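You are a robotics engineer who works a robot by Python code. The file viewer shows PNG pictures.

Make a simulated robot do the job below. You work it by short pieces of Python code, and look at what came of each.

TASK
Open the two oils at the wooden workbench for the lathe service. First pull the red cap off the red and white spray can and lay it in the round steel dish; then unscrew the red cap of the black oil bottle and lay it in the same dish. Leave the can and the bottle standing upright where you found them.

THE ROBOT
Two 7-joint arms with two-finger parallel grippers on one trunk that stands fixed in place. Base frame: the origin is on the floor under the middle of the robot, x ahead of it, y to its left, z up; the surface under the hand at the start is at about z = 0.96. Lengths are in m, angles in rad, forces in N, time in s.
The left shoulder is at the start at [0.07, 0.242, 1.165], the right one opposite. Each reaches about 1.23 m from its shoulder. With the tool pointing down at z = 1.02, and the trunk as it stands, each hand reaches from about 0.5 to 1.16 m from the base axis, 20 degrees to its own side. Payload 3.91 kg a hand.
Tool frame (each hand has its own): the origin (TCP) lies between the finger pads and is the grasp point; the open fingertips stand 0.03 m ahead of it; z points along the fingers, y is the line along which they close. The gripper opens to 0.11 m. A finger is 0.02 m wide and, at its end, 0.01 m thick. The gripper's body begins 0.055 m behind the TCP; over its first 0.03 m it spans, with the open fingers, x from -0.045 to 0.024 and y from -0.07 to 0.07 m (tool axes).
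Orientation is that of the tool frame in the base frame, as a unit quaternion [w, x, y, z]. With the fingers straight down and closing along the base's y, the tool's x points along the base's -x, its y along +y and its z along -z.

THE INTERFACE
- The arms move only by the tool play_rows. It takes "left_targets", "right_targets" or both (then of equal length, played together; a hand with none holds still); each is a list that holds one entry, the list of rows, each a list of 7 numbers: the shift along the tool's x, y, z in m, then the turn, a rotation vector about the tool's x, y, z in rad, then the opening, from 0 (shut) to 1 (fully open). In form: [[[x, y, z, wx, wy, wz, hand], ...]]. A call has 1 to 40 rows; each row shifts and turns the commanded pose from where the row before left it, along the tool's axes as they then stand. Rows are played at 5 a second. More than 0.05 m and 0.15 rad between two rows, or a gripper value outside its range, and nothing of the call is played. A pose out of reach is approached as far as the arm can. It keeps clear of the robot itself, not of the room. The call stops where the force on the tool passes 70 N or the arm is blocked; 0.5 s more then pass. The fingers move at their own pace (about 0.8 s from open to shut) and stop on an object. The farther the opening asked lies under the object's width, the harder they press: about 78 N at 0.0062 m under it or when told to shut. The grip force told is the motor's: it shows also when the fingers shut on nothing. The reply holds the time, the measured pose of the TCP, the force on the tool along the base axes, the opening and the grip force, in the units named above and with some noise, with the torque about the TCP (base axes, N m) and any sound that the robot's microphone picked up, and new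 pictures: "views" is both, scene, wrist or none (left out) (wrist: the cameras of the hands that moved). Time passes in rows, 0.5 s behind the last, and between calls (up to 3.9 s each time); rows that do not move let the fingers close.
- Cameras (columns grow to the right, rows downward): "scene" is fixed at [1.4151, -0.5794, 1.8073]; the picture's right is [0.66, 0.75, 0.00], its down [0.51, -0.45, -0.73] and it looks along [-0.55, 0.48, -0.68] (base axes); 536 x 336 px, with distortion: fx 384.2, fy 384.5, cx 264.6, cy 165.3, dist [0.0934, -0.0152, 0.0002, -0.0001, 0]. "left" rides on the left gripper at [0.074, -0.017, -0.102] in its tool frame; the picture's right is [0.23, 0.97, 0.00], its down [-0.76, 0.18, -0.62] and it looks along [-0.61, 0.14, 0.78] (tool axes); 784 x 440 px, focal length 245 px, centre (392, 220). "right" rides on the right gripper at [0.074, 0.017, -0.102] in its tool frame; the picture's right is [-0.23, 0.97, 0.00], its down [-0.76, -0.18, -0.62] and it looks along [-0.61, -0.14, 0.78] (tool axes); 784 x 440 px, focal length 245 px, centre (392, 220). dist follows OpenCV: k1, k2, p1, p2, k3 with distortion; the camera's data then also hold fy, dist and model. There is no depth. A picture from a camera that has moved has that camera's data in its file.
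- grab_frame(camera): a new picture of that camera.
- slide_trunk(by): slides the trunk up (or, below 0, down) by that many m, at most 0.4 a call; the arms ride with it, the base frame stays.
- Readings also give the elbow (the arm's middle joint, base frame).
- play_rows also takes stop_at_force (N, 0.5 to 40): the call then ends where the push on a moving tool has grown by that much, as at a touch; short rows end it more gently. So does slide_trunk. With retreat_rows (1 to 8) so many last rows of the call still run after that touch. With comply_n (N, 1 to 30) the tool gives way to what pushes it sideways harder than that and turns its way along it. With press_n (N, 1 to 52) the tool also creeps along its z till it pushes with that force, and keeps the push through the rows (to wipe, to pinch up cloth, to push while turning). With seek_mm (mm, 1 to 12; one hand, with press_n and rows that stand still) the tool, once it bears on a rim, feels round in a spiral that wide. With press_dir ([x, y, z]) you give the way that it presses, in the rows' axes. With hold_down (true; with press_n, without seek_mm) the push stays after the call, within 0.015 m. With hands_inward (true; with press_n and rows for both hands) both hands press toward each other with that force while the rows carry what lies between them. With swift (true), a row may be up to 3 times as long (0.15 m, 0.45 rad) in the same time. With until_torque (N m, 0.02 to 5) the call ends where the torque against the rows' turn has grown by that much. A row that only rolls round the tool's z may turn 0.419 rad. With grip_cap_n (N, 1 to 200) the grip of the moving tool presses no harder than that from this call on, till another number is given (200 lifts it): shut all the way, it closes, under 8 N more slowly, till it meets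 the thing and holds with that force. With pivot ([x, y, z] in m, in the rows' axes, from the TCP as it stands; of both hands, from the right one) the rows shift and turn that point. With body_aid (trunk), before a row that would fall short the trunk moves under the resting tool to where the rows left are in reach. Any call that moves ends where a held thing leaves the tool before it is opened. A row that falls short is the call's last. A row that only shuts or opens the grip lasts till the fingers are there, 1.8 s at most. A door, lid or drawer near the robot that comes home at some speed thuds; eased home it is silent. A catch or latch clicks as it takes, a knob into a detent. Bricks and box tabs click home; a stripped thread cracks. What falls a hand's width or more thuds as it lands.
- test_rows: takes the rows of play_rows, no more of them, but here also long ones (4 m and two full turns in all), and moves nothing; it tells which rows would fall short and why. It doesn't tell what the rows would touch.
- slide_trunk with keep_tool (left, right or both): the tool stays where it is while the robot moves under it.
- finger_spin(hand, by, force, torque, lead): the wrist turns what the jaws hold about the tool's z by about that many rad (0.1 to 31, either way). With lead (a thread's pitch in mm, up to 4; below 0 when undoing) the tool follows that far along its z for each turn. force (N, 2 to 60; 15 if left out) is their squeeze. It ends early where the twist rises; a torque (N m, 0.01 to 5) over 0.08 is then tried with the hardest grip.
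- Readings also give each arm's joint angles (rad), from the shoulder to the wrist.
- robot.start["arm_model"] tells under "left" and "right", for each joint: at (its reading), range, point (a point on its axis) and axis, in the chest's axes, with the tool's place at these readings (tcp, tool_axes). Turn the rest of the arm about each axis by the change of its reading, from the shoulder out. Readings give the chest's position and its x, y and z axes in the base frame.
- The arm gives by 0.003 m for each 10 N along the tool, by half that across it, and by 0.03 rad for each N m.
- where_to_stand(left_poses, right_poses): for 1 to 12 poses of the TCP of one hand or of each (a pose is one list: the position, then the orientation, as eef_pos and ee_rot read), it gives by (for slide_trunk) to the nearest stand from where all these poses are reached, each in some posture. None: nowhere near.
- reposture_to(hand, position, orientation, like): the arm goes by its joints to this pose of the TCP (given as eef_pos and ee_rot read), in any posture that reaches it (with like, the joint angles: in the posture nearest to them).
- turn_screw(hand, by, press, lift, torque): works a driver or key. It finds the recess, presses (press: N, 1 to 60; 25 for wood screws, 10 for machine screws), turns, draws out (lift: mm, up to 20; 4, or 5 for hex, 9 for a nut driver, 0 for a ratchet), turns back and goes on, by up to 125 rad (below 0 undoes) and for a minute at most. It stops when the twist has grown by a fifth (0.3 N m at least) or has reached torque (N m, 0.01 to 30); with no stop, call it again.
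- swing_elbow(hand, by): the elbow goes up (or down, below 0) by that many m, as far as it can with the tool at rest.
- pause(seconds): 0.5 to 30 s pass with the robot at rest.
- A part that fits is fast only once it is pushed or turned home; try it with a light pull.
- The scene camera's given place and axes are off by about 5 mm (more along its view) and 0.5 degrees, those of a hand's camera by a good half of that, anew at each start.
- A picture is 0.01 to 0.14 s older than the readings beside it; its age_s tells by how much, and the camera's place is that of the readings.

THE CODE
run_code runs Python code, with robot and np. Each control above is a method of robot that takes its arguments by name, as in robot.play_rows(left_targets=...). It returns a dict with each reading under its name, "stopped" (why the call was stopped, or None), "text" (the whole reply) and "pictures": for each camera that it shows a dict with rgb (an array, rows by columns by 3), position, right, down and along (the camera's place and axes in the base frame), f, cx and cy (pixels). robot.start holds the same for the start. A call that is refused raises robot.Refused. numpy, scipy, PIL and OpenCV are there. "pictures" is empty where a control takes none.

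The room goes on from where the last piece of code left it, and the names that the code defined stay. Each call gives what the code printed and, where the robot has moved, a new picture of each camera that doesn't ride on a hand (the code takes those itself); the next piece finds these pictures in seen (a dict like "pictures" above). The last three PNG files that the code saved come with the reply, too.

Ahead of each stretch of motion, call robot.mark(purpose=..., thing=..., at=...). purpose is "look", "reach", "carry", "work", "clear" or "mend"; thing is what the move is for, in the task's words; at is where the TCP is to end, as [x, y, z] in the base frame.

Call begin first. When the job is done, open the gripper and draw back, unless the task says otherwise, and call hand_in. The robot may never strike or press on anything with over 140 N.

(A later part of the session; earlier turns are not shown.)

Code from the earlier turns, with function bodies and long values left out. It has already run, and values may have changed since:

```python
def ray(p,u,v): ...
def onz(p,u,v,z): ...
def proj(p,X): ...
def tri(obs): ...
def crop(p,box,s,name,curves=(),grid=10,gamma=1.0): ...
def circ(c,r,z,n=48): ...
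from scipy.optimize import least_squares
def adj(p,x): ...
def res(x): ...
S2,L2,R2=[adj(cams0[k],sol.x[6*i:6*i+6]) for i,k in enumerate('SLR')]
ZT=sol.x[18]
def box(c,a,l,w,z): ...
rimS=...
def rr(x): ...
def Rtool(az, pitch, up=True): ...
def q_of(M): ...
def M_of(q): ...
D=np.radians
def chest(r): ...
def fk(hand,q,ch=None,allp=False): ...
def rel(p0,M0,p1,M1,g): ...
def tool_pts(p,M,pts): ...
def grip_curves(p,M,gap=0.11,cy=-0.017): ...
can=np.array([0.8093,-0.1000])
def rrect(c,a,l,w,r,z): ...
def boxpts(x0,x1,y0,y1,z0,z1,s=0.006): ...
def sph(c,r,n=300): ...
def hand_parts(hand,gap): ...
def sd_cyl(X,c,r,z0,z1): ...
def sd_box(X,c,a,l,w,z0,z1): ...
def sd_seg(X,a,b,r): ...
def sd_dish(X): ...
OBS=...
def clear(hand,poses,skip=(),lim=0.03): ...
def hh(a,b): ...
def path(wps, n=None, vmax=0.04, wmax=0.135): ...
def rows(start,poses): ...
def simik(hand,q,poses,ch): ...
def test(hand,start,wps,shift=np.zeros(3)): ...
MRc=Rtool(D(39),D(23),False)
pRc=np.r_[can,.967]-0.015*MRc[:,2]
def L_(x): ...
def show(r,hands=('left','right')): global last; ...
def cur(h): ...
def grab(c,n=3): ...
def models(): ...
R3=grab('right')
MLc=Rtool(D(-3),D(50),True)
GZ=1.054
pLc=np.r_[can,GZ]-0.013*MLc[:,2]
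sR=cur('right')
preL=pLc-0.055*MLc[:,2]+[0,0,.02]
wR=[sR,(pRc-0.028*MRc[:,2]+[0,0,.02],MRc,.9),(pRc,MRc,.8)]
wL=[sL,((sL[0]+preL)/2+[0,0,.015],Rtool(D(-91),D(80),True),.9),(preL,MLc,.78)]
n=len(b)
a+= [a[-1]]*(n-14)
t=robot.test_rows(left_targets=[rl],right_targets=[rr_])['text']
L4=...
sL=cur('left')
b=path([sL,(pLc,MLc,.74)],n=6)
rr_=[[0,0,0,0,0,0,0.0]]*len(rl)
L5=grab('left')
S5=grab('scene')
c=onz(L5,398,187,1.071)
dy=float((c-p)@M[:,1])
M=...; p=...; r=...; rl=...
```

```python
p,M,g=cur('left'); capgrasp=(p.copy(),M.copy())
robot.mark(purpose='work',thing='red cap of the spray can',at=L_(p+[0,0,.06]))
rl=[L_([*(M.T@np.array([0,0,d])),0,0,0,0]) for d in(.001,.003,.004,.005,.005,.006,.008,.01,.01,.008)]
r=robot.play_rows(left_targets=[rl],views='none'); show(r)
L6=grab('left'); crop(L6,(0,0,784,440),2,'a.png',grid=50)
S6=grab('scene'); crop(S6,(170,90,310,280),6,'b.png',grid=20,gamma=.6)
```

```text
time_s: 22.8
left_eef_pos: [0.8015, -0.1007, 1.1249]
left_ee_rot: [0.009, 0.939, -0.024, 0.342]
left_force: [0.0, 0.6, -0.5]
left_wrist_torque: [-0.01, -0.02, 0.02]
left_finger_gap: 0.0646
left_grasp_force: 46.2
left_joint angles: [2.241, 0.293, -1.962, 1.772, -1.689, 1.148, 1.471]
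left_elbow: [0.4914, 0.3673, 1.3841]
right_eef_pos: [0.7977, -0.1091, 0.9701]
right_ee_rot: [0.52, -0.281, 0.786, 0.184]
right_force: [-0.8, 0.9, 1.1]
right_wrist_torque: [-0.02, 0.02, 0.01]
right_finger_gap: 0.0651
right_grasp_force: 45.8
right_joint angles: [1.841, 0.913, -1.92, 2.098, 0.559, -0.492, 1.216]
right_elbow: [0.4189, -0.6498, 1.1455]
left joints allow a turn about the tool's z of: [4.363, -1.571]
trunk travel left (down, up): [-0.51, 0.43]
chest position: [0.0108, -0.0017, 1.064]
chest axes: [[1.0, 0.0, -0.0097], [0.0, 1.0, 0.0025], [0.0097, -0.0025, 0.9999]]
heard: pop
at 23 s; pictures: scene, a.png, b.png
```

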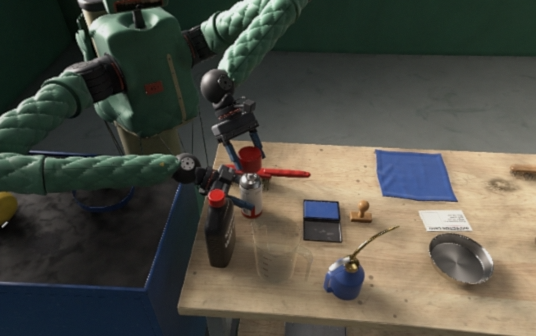

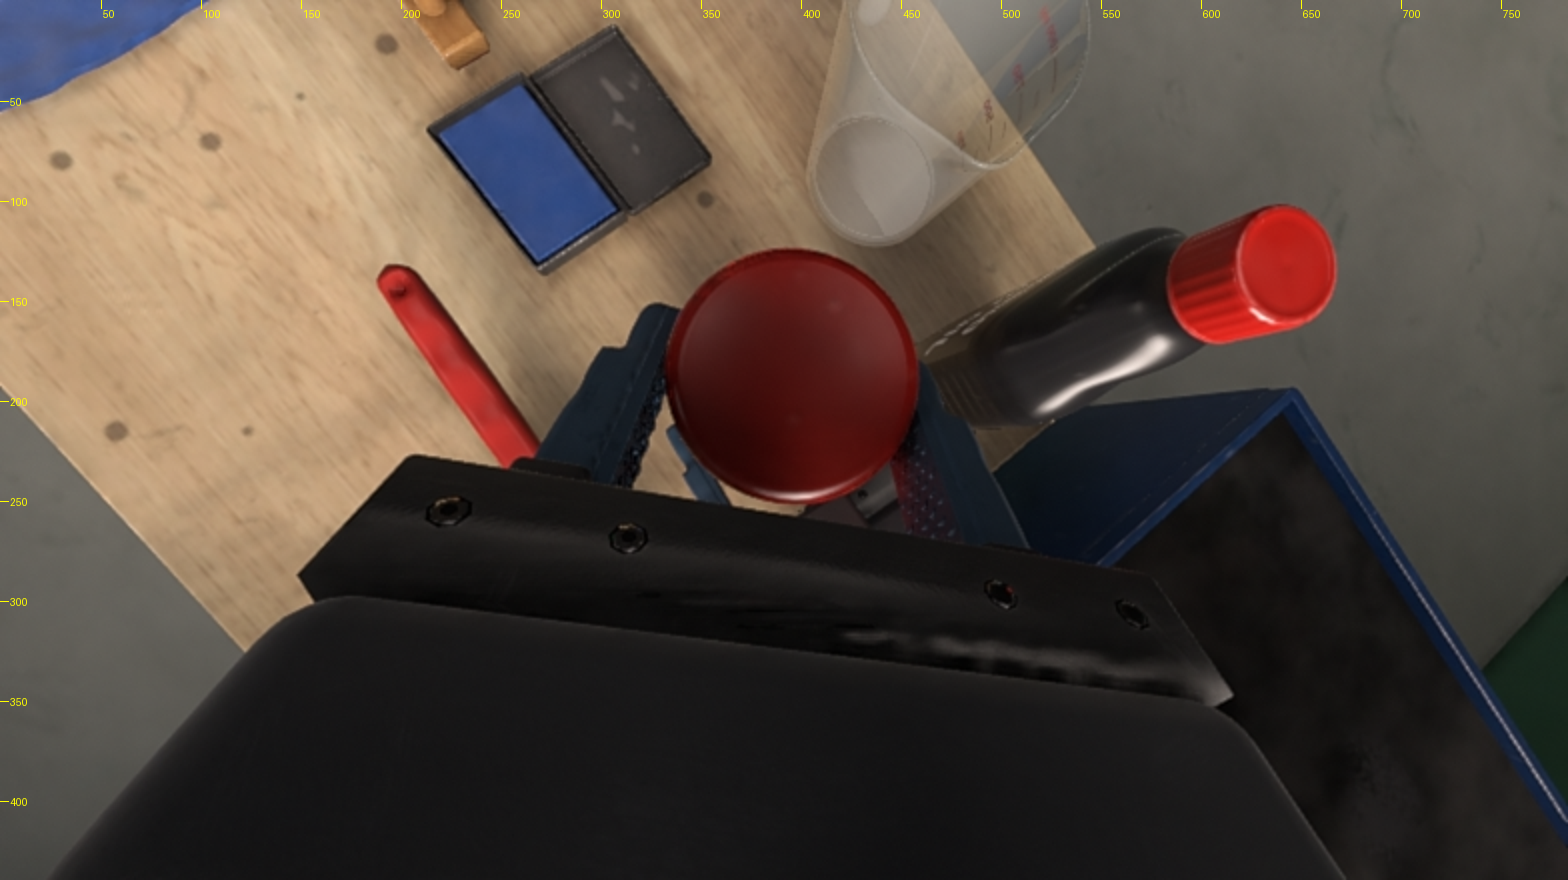

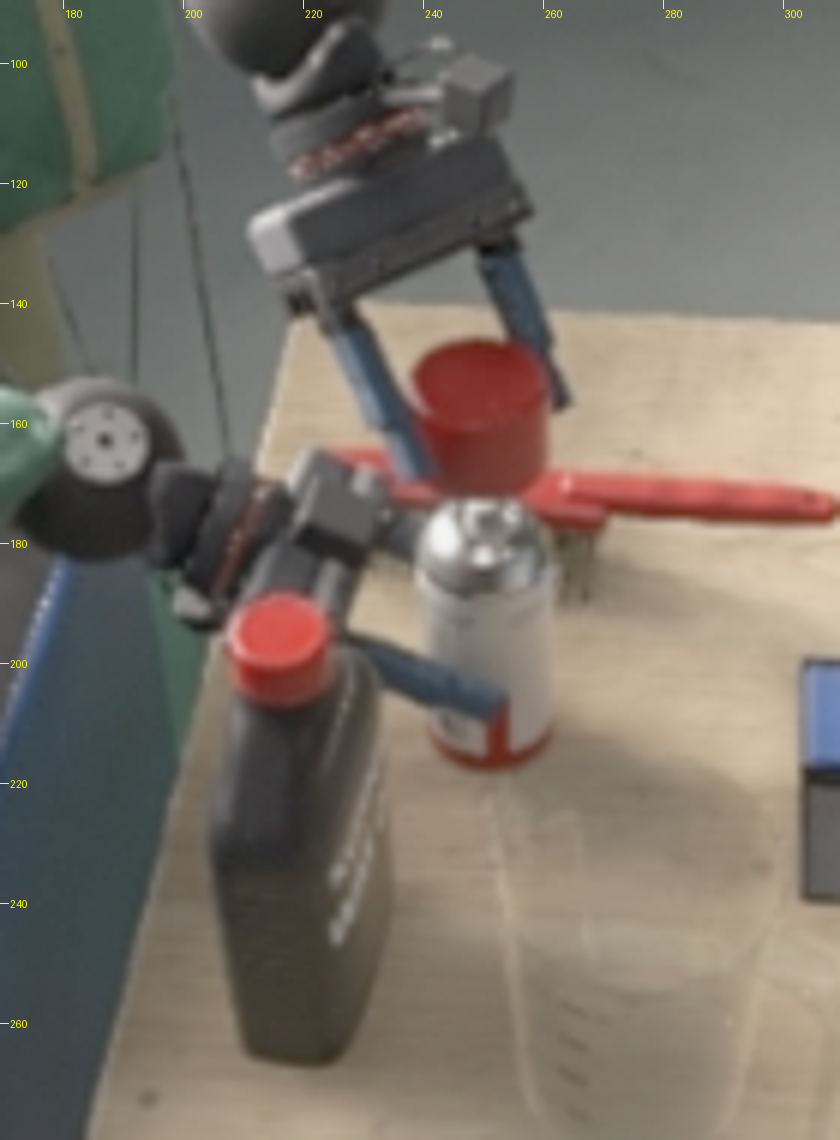

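```python
print(tri([(S2,216.2,194.6),(L4,648.5,78),(L6,643,132)]))
bot=np.array([0.8662,-0.2513]); ba=D(131); bl,bw=.11,.054
bcap=np.array([0.8668,-0.2518]); BT=1.123
def bm(): return [(rrect(bot,ba,bl,bw,.014,z),'cyan') for z in(ZT,1.045)]+[(circ(bcap,.0195,z),'yellow') for z in(BT-.001,1.099)]
crop(L6,(420,60,700,260),5,'a.png',bm(),grid=20,gamma=.5)
crop(L4,(420,30,700,230),5,'b.png',bm(),grid=20,gamma=.5)
crop(R3,(0,0,320,320),4,'c.png',bm()+[(rrect(bot,ba,bl,bw,.014,z),'cyan') for z in(.96,1.0)],grid=20,gamma=.5)
sL=cur('left')
for pitch in(15,20,25):
  for x in(1.27,1.28,1.29,1.30):
    w=[(np.array([1.0,.10,1.11]),Rtool(D(-3),D(38),True),0),(np.array([1.22,.2,1.03]),Rtool(D(-3),D(pitch),True),0),(np.array([x,.2,.945]),Rtool(D(-3),D(pitch),True),0)]
    print(pitch,x,test('left',sL,w))
```

```text
(array([ 0.8667, -0.2518,  1.1227]), [0.0001, 0.0004, 0.0003])
15 1.27 every row is in reach
15 1.28 every row is in reach
15 1.29 every row is in reach
15 1.3 left hand would fall short: row 3 (row 3: the arm is stretched; short by 0.006 m and 0.0 rad; no clear posture reaches the last pose from here; with body_aid the robot looks for a place from which the rows are in reach)
20 1.27 every row is in reach
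20 1.28 every row is in reach
20 1.29 every row is in reach
20 1.3 left hand would fall short: row 3 (row 3: the arm is stretched; short by 0.01 m and 0.0 rad; no clear posture reaches the last pose from here; with body_aid the robot looks for a place from which the rows are in reach)
25 1.27 every row is in reach
25 1.28 every row is in reach
25 1.29 left hand would fall short: row 3 (row 3: the arm is stretched; short by 0.005 m and 0.0 rad; no clear posture reaches the last pose from here; with body_aid the robot looks for a place from which the rows are in reach)
25 1.3 left hand would fall short: row 3 (row 3: the arm is stretched; short by 0.018 m and 0.0 rad; no clear posture reaches the last pose from here; with body_aid the robot looks for a place from which the rows are in reach)
at 23 s; pictures: scene, a.png, b.png, c.png
```

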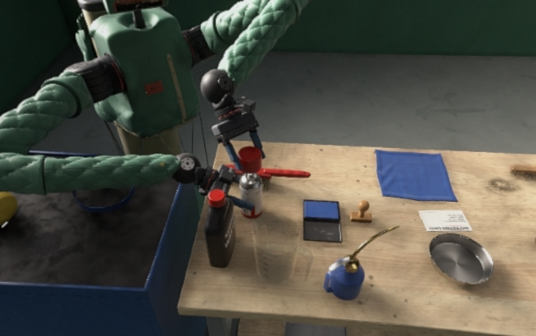

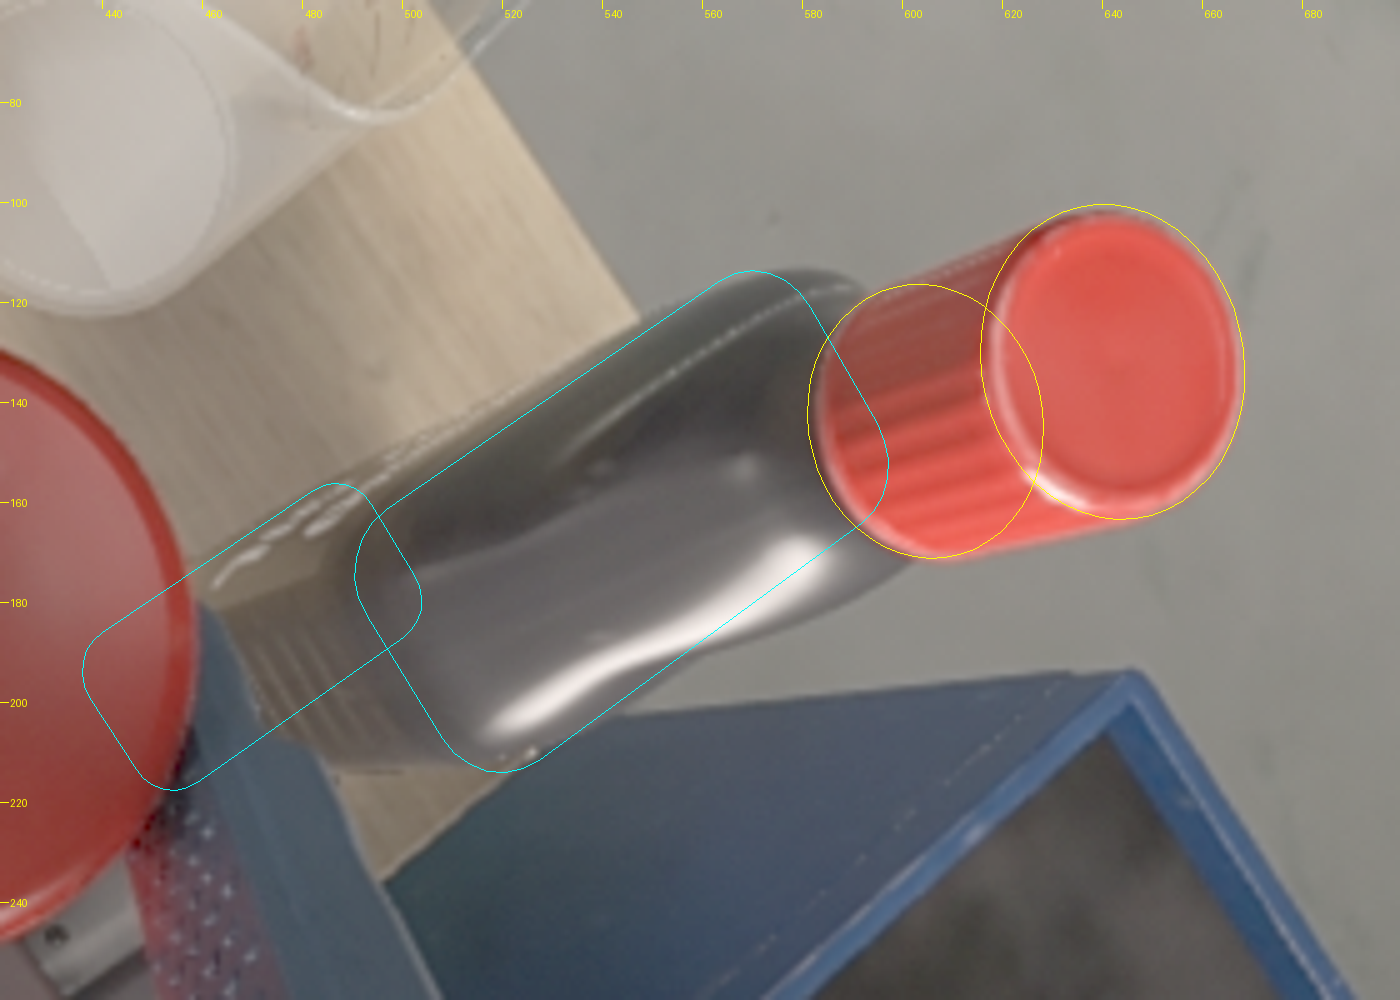

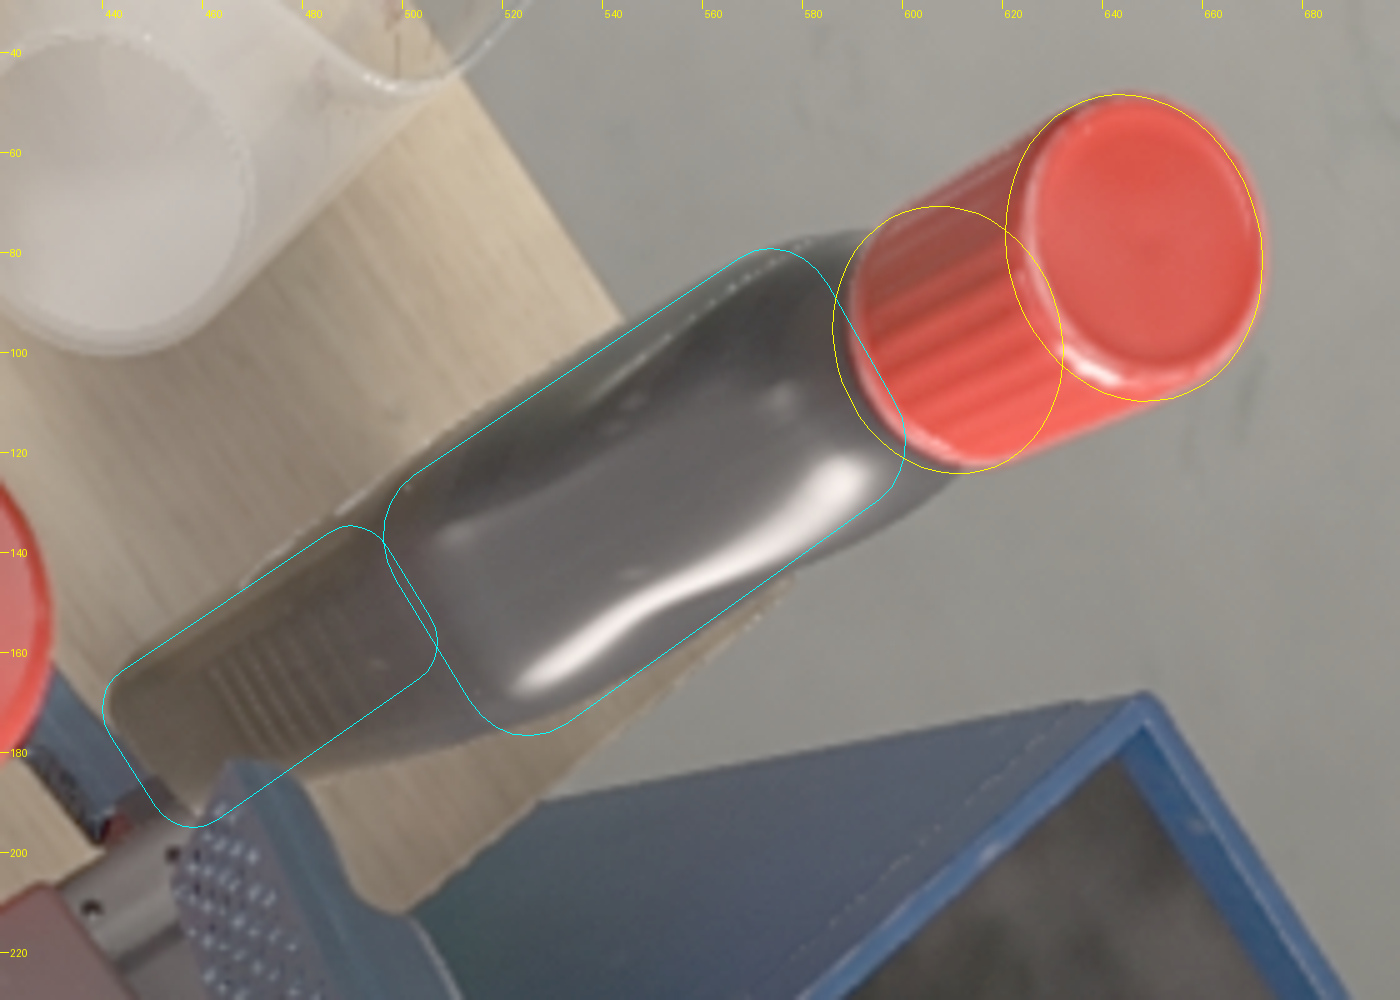

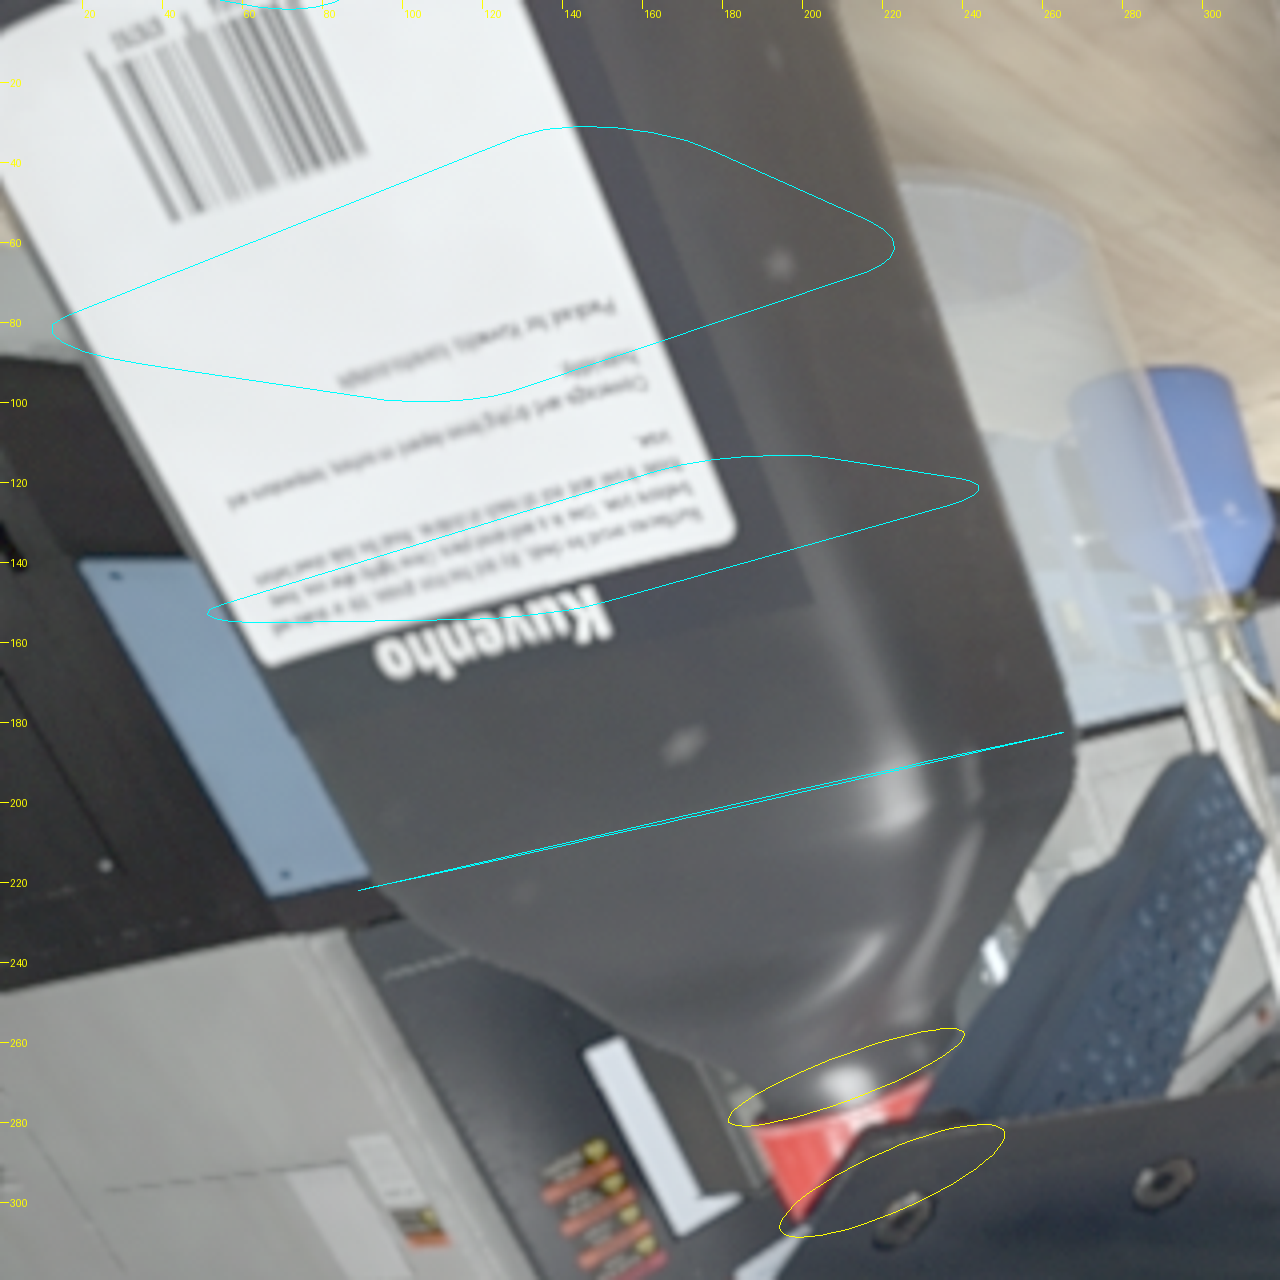

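```python
bcap=np.array([0.8668,-0.2517]); bot=np.array([0.8664,-0.2511]); rc=0.0325
OBS['bottle']=lambda X:np.min([sd_box(X,bot,ba,bl,bw,ZT,1.055),sd_box(X,bot,ba,.085,.05,ZT,1.07),sd_box(X,bot,ba,.06,.044,ZT,1.085),sd_cyl(X,bot,.02,ZT,1.123)],0)
ub=np.array([np.cos(ba),np.sin(ba),0])
MRb=Rtool(ba,D(22),False); pRb=np.r_[bot,1.012]-0.028*ub
def around(a,d,z): return np.r_[bot-d*np.array([np.cos(D(a)),np.sin(D(a))]),z]
sR=cur('right'); sL=cur('left')
o=(sR[0],sR[1],.85)
wR=[o,(sR[0]-0.028*MRc[:,2]+[0,0,.028],MRc,.85),(np.array([.742,-.165,1.065]),Rtool(D(41),D(25),False),.88),(around(15,.125,1.075),Rtool(D(55),D(25),False),.95),(around(75,.115,1.065),Rtool(D(83),D(25),False),1),(around(122,.098,1.045),Rtool(D(112),D(24),False),1),(around(130,.06,1.025),Rtool(D(125),D(22),False),.92),(pRb,MRb,.8)]
a=[o]*3+path(wR)
print(len(a),clear('right',a)); print(test('right',sR,a))
for oo in simik('right',last['right_joint angles'],a,chest(last))[::-3][::-1]: print(oo)
preD=np.array([1.17,.15,1.05])
wL=[(sL[0],sL[1],0),(np.array([.98,.04,1.115]),Rtool(D(-3),D(40),True),0),(preD,Rtool(D(-3),D(30),True),0)]
b=path(wL,n=len(a))
print(clear('left',b,lim=.06),min(hh(x,y) for x,y in zip(b,a)))
print(robot.test_rows(left_targets=[rows(sL,b)],right_targets=[rows(sR,a)])['text'])
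```

```text
22 {('fing', 'can'): (0.0136, 3), ('body', 'can'): (0.0152, 2), ('body', 'bottle'): (0.0139, 21), ('body', 'brush'): (0.0236, 2), ('cam', 'table'): (0.018, 2), ('wrist', 'cart'): (0.0227, 2), ('cam', 'cart'): (0.0197, 4), ('fing', 'bottle'): (0.0142, 7), ('cam', 'goggles'): (0.0038, 9), ('fing', 'jug'): (0.0258, 19), ('body', 'jug'): (0.0277, 21)}
every row is in reach
(array([ 1.8418,  0.915 , -1.9227,  2.1023,  0.5654, -0.4903,  1.2165]), array([ 0.4195, -0.6501,  1.1466]), 2.2822548007224844e-05)
(array([ 1.8654,  0.926 , -1.9282,  2.116 ,  0.5882, -0.4937,  1.209 ]), array([ 0.4131, -0.6541,  1.1533]), 0.0002384994171565316)
(array([ 2.1353,  1.0205, -2.0583,  2.201 ,  0.9097, -0.4556,  1.0092]), array([ 0.3437, -0.6867,  1.2149]), 0.00016252610195850172)
(array([ 2.3301,  1.1782, -2.2635,  2.091 ,  2.0947, -0.343 , -0.3087]), array([ 0.2573, -0.7316,  1.2068]), 0.00025298090562123727)
(array([ 1.9557,  1.1886, -1.8851,  1.7342,  2.673 , -0.8632, -1.1275]), array([ 0.2933, -0.7314,  1.1407]), 0.0001736168596600467)
(array([ 1.8204,  0.9518, -1.8122,  1.319 ,  2.8419, -1.3387, -1.4625]), array([ 0.4064, -0.6623,  1.1394]), 3.41761169851812e-05)
(array([ 1.7193,  0.7283, -1.7512,  1.013 ,  2.8623, -1.752 , -1.6605]), array([ 0.4958, -0.5754,  1.12  ]), 0.00028997909471638333)
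(array([ 1.685 ,  0.6779, -1.7425,  1.0661,  2.8487, -1.8648, -1.7449]), array([ 0.5136, -0.5534,  1.1076]), 0.00015630386732564037)
{('fing', 'can'): (0.0255, 0)} 0.08054545919884155
every row is in reach
at 23 s; pictures: scene
```

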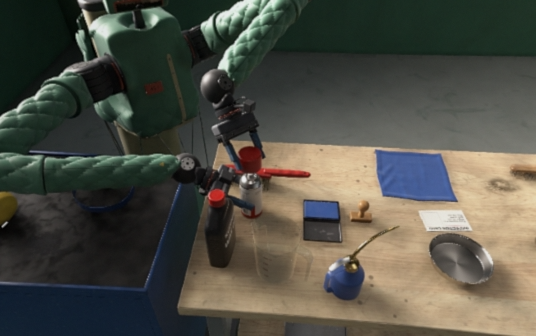

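```python
MRb=Rtool(ba,D(26),False); pRb=np.r_[bot,1.018]-0.030*ub
def mkR(pc):
    return [o,(sR[0]-0.028*MRc[:,2]+[0,0,.03],MRc,.85),(np.array([.742,-.165,1.075]),Rtool(D(39),D(pc+7),False),.88),(np.array([.738,-.235,1.10]),Rtool(D(48),D(pc),False),.92),(around(35,.125,1.10),Rtool(D(62),D(pc),False),.95),(around(80,.115,1.085),Rtool(D(86),D(pc+7),False),1),(around(122,.098,1.055),Rtool(D(112),D(22),False),1),(around(130,.06,1.033),Rtool(D(125),D(26),False),.92),(pRb,MRb,.8)]
for pc in(-6,-3,0,3,6,9,12,15,18,24):
    a=path(mkR(pc)); rw=rows(sR,a)
    out=[robot.test_rows(right_targets=[rw])['text'][:60]]
    for s in(1,-1):
        t=robot.test_rows(right_targets=[rw+[[0,0,0,0,0,s*.3,.8]]*18])['text']
        out.append(t[:42]+' .. '+t[t.find('('):][:40] if 'short' in t else t)
    q=simik('right',last['right_joint angles'],a,chest(last))[-1]
    print(pc,len(a),out,q[0][4:],q[1][2])
```

```text
-6 21 ['every row is in reach', 'right hand would fall short: row 28, 29, 3 .. (row 28: joint 3, 7 at its end (1 is at ', 'right hand would fall short: row 37, 38, 3 .. (row 37: joint 6, 7 at its end (1 is at '] [-0.564   1.9269  1.5499] 1.045028745087762
-3 21 ['every row is in reach', 'right hand would fall short: row 28, 29, 3 .. (row 28: joint 3, 7 at its end (1 is at ', 'right hand would fall short: row 37, 38, 3 .. (row 37: joint 6, 7 at its end (1 is at '] [-0.3714  1.8601  1.4108] 1.1098765825126122
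0 20 ['every row is in reach', 'right hand would fall short: row 27, 28, 2 .. (row 27: joint 3, 7 at its end (1 is at ', 'right hand would fall short: row 36, 37, 3 .. (row 36: joint 6, 7 at its end (1 is at '] [-0.1526  1.8176  1.2469] 1.1794162932354644
3 20 ['every row is in reach', 'right hand would fall short: row 27, 28, 2 .. (row 27: joint 3, 7 at its end (1 is at ', 'right hand would fall short: row 36, 37, 3 .. (row 36: joint 6, 7 at its end (1 is at '] [0.0311 1.8093 1.1072] 1.2307243419836331
6 19 ['every row is in reach', 'right hand would fall short: row 26, 27, 2 .. (row 26: joint 3, 7 at its end (1 is at ', 'right hand would fall short: row 35, 36, 3 .. (row 35: joint 6, 7 at its end (1 is at '] [0.0871 1.8118 1.0647] 1.2446143513603478
9 19 ['every row is in reach', 'right hand would fall short: row 26, 27, 2 .. (row 26: joint 3, 7 at its end (1 is at ', 'right hand would fall short: row 35, 36, 3 .. (row 35: joint 6, 7 at its end (1 is at '] [0.0658 1.8106 1.0808] 1.2394446115226576
12 19 ['every row is in reach', 'right hand would fall short: row 26, 27, 2 .. (row 26: joint 3, 7 at its end (1 is at ', 'right hand would fall short: row 35, 36, 3 .. (row 35: joint 6, 7 at its end (1 is at '] [0.0404 1.8096 1.1002] 1.2330868297056954
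15 19 ['every row is in reach', 'right hand would fall short: row 36, 37 (r .. (row 36: joint 5, 7 at its end (1 is at ', 'right hand would fall short: row 25, 26, 2 .. (row 25: joint 6, 7 at its end (1 is at '] [0.0137 1.8091 1.1205] 1.2262212318472063
18 19 ['every row is in reach', 'right hand would fall short: row 36, 37 (r .. (row 36: joint 5, 7 at its end (1 is at ', 'right hand would fall short: row 25, 26, 2 .. (row 25: joint 6, 7 at its end (1 is at '] [ 2.7512 -1.8652 -1.7168] 1.1035937797768467
24 20 ['every row is in reach', 'right hand would fall short: row 37, 38 (r .. (row 37: joint 5, 7 at its end (1 is at ', 'right hand would fall short: row 26, 27, 2 .. (row 26: joint 6, 7 at its end (1 is at '] [ 2.7795 -1.8573 -1.7377] 1.1130043610348281
at 23 s; pictures: scene
```

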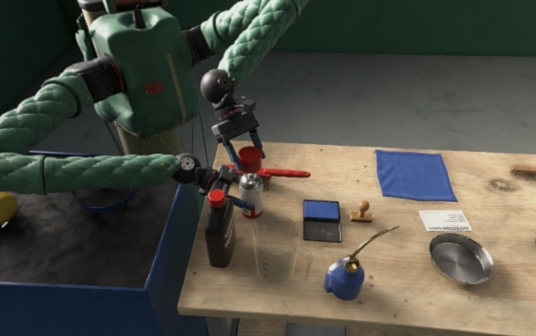

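```python
a=[o]*3+path(mkR(6)[:7],n=19)
b=path(wL,n=len(a))
cr=clear('right',a); print(len(a),cr,min(hh(x,y) for x,y in zip(b,a)))
rl,rw=rows(sL,b),rows(sR,a)
t=robot.test_rows(left_targets=[rl],right_targets=[rw])['text']; print(t)
t2=robot.test_rows(right_targets=[rw+[[0,0,0,0,0,-.3,.8]]*10])['text']; print(t2)
if 'every' in t and 'every' in t2 and min(v[0] for k,v in cr.items() if k[1]!='goggles')>0.011:
    robot.mark(purpose='carry',thing='red cap of the spray can',at=[1.283,.2,.945])
    r=robot.play_rows(left_targets=[rl],right_targets=[rw],views='none'); show(r); print(b[-1][0],a[-1][0])
    L7=grab('left'); crop(L7,(200,0,600,280),4,'a.png',models()[-2:],grid=20)
    R7=grab('right'); crop(R7,(0,0,784,440),2,'b.png',bm(),grid=50,gamma=.7)
```

```text
22 {('fing', 'can'): (0.0136, 3), ('body', 'can'): (0.0152, 2), ('body', 'bottle'): (0.0287, 2), ('body', 'brush'): (0.0236, 2), ('cam', 'table'): (0.018, 2), ('wrist', 'cart'): (0.0227, 2), ('cam', 'cart'): (0.015, 5), ('wrist', 'goggles'): (0.0095, 10), ('fing', 'bottle'): (0.0248, 8), ('cam', 'goggles'): (0.0191, 10)} 0.08054545919884155
every row is in reach
every row is in reach
time_s: 27.7
left_eef_pos: [1.1711, 0.1501, 1.0475]
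left_ee_rot: [0.013, 0.866, -0.023, 0.499]
left_force: [0.1, -0.8, -1.1]
left_wrist_torque: [0.0, 0.0, 0.02]
left_finger_gap: 0.0646
left_grasp_force: 45.5
left_joint angles: [1.918, 0.368, -2.089, 1.08, -1.983, 0.602, 1.07]
left_elbow: [0.5615, 0.4077, 1.2221]
right_eef_pos: [0.9184, -0.3371, 1.0557]
right_ee_rot: [-0.314, 0.687, -0.465, -0.462]
right_force: [0.6, 0.1, -0.5]
right_wrist_torque: [-0.01, 0.02, 0.0]
right_finger_gap: 0.1082
right_grasp_force: 0.0
right_joint angles: [1.915, 0.723, -2.11, 1.042, -0.03, 1.658, 1.384]
right_elbow: [0.4755, -0.5785, 1.1894]
left joints allow a turn about the tool's z of: [4.014, -2.618]
right joints allow a turn about the tool's z of: [1.745, -4.712]
trunk travel left (down, up): [-0.51, 0.43]
chest position: [0.014, -0.0021, 1.0631]
chest axes: [[0.9999, 0.0001, -0.0124], [-0.0001, 1.0, 0.002], [0.0124, -0.002, 0.9999]]
[1.17 0.15 1.05] [ 0.9183 -0.3342  1.055 ]
at 28 s; pictures: scene, a.png, b.png
```

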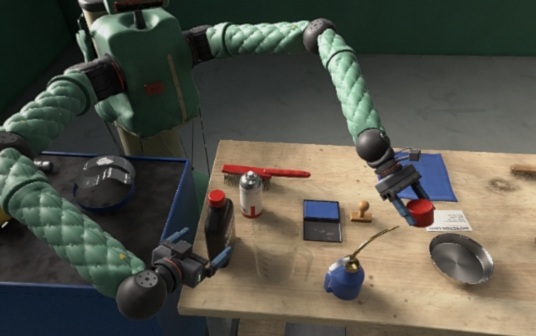

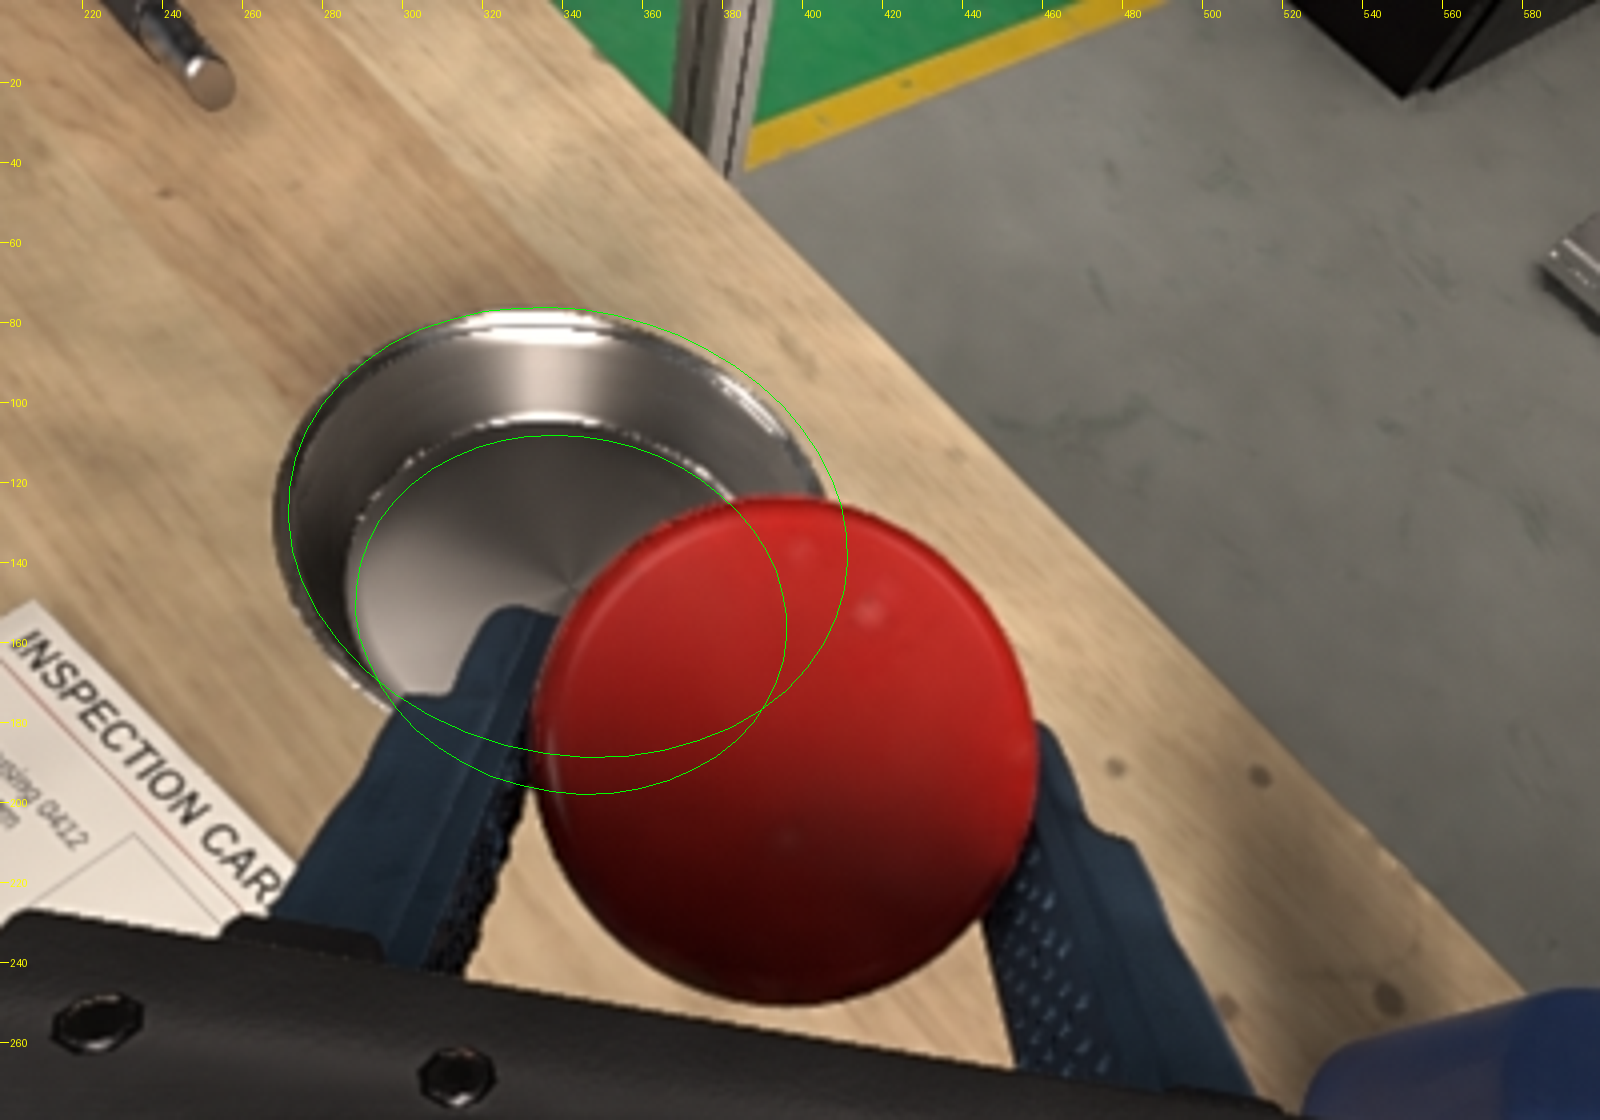

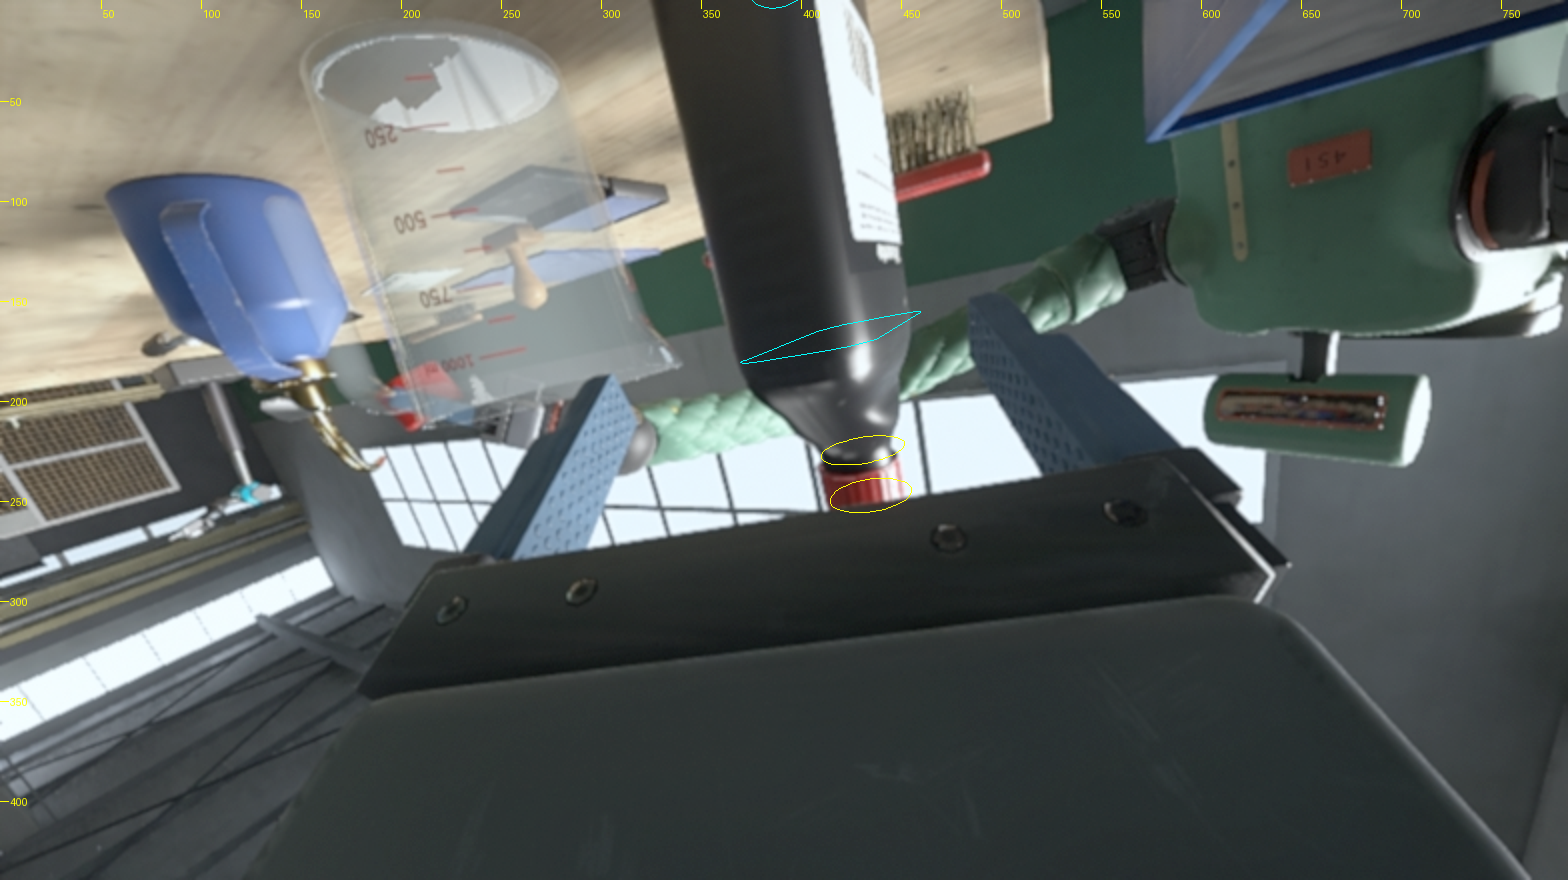

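```python
rimL=[(200+x/4-.5,y/4-.5) for x,y in [(390,712),(330,665),(290,600),(273,520),(290,440),(340,378),(420,330),(530,308),(620,318),(720,366),(790,430),(825,490)]]
def rr(x):
    return [np.linalg.norm(onz(c,u,v,x[2])[:2]-x[:2])-x[3] for c,pts in((S2,rimS),(L7,rimL)) for u,v in pts]
s=least_squares(rr,[1.3,.18,.93,.085]); print('dish rim',s.x,np.abs(s.fun).max())
print('floor centre',tri([(S2,456.3,262.9),(L7,342.3,146)]))
print('card corner',onz(L7,208,149.5,ZT),'(was 1.28 0.3326)')
dish=s.x[:2]; DZ=s.x[2]; DR=s.x[3]
for x,y in[(346,590),(410,465),(540,420),(700,470)]:
    q=onz(L7,200+x/4-.5,y/4-.5,ZT+.003); print(q,np.linalg.norm(q[:2]-dish))
# the cap in tool axes
pg,Mg=capgrasp
capW=np.vstack([circ([0.8100,-0.1000],.0325,z) for z in np.linspace(1.026,1.071,10)])
capT=(capW-pg)@Mg
for pitch in(20,23,26):
  for x,y in((1.28,.195),(1.28,.2),(1.28,.205)):
    M=Rtool(D(-3),D(pitch),True); X=capT@M.T; i=X[:,2].argmin()
    p=np.array([x,y,ZT+.003-X[i,2]])
    print(pitch,p,'edge',p+X[i],'cap-dish',round(sd_dish(p+X).min(),4),clear('left',[(p,M,.68)]))
```

```text
dish rim [1.3082 0.1908 0.9336 0.0758] 0.0027718875005127985
floor centre (array([1.308 , 0.1909, 0.903 ]), [0.0002, 0.0002])
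card corner [1.2782 0.335  0.8954] (was 1.28 0.3326)
[1.2964 0.2553 0.8984] 0.06560182080612487
[1.3462 0.2463 0.8984] 0.06732513399602733
[1.3747 0.21   0.8984] 0.06922015528256871
[1.3671 0.1556 0.8984] 0.06856240878875589
20 [1.28   0.195  0.9435] edge [1.2786 0.1933 0.8984] cap-dish 0.0224 {('fing', 'table'): (0.0284, 0), ('fing', 'dish'): (0.005, 0), ('body', 'table'): (0.0246, 0), ('body', 'dish'): (0.0129, 0), ('wrist', 'stamp'): (0.0275, 0)}
20 [1.28   0.2    0.9435] edge [1.2786 0.1983 0.8984] cap-dish 0.0209 {('fing', 'table'): (0.0284, 0), ('fing', 'dish'): (0.0029, 0), ('body', 'table'): (0.0246, 0), ('body', 'dish'): (0.0131, 0)}
20 [1.28   0.205  0.9435] edge [1.2786 0.2033 0.8984] cap-dish 0.0186 {('fing', 'table'): (0.0284, 0), ('fing', 'dish'): (0.0007, 0), ('body', 'table'): (0.0246, 0), ('body', 'dish'): (0.0134, 0)}
23 [1.28   0.195  0.9434] edge [1.2762 0.1935 0.8984] cap-dish 0.0224 {('fing', 'table'): (0.027, 0), ('fing', 'dish'): (0.0056, 0), ('body', 'table'): (0.028, 0), ('body', 'dish'): (0.0143, 0)}
23 [1.28   0.2    0.9434] edge [1.2762 0.1985 0.8984] cap-dish 0.021 {('fing', 'table'): (0.027, 0), ('fing', 'dish'): (0.0033, 0), ('body', 'table'): (0.028, 0), ('body', 'dish'): (0.0145, 0)}
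23 [1.28   0.205  0.9434] edge [1.2762 0.2035 0.8984] cap-dish 0.0188 {('fing', 'table'): (0.027, 0), ('fing', 'dish'): (0.0006, 0), ('body', 'table'): (0.028, 0), ('body', 'dish'): (0.0147, 0)}
26 [1.28   0.195  0.9431] edge [1.2739 0.1936 0.8984] cap-dish 0.0224 {('fing', 'table'): (0.0256, 0), ('fing', 'dish'): (0.0061, 0), ('body', 'dish'): (0.0156, 0)}
26 [1.28   0.2    0.9431] edge [1.2739 0.1986 0.8984] cap-dish 0.0211 {('fing', 'table'): (0.0256, 0), ('fing', 'dish'): (0.0036, 0), ('body', 'dish'): (0.0158, 0)}
26 [1.28   0.205  0.9431] edge [1.2739 0.2036 0.8984] cap-dish 0.0189 {('fing', 'table'): (0.0256, 0), ('fing', 'dish'): (0.0005, 0), ('body', 'dish'): (0.0161, 0)}
at 28 s; pictures: none, as the robot has not moved
```

```python
sL=cur('left'); Md=Rtool(D(-3),D(15),True); pd=np.array([1.287,.195,.9535])
b=path([(sL[0],sL[1],0),(np.array([1.262,.19,1.012]),Rtool(D(-3),D(18),True),0),(pd+[-.002,0,.022],Md,0),(pd,Md,0)],n=11)
print(clear('left',b),[round(sd_dish(p+capT@M.T).min(),3) for p,M,g in b])
rl=rows(sL,b); t=robot.test_rows(left_targets=[rl+[L_([*(Md.T@[0,0,-.012]),0,0,0,0])]])['text']; print(t)
if 'every' in t:
    robot.mark(purpose='carry',thing='red cap of the spray can',at=[1.287,.195,.944])
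    r=robot.play_rows(left_targets=[rl],views='none'); show(r)
    L8=grab('left'); crop(L8,(200,30,600,310),4,'a.png',models()[-2:],grid=20)
    S8=grab('scene'); crop(S8,(350,160,510,300),7,'b.png',grid=20,gamma=.7)
```

```text
{('body', 'dish'): (0.0068, 10), ('fing', 'dish'): (0.0207, 10), ('wrist', 'stamp'): (0.0268, 10), ('body', 'table'): (0.0288, 10)} [np.float64(0.086), np.float64(0.081), np.float64(0.071), np.float64(0.059), np.float64(0.049), np.float64(0.044), np.float64(0.045), np.float64(0.046), np.float64(0.041), np.float64(0.034), np.float64(0.032)]
every row is in reach
time_s: 30.3
left_eef_pos: [1.2867, 0.1943, 0.9543]
left_ee_rot: [0.018, 0.797, -0.023, 0.603]
left_force: [0.0, 0.7, 1.8]
left_wrist_torque: [-0.01, -0.02, -0.01]
left_finger_gap: 0.0646
left_grasp_force: 45.8
left_joint angles: [1.641, 0.199, -2.028, 0.538, -2.279, 0.243, 1.182]
left_elbow: [0.6063, 0.3182, 1.0878]
right_eef_pos: [0.9187, -0.3362, 1.0559]
right_ee_rot: [-0.314, 0.687, -0.465, -0.461]
right_force: [0.4, 1.4, -0.1]
right_wrist_torque: [-0.04, -0.02, -0.03]
right_finger_gap: 0.1082
right_grasp_force: 0.0
right_joint angles: [1.915, 0.723, -2.11, 1.045, -0.031, 1.653, 1.386]
right_elbow: [0.4798, -0.5767, 1.1907]
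left joints allow a turn about the tool's z of: [4.363, -2.793]
trunk travel left (down, up): [-0.51, 0.43]
chest position: [0.0134, -0.0018, 1.065]
chest axes: [[0.9999, 0.0, -0.0124], [0.0, 1.0, 0.0022], [0.0124, -0.0022, 0.9999]]
at 30 s; pictures: scene, a.png, b.png
```

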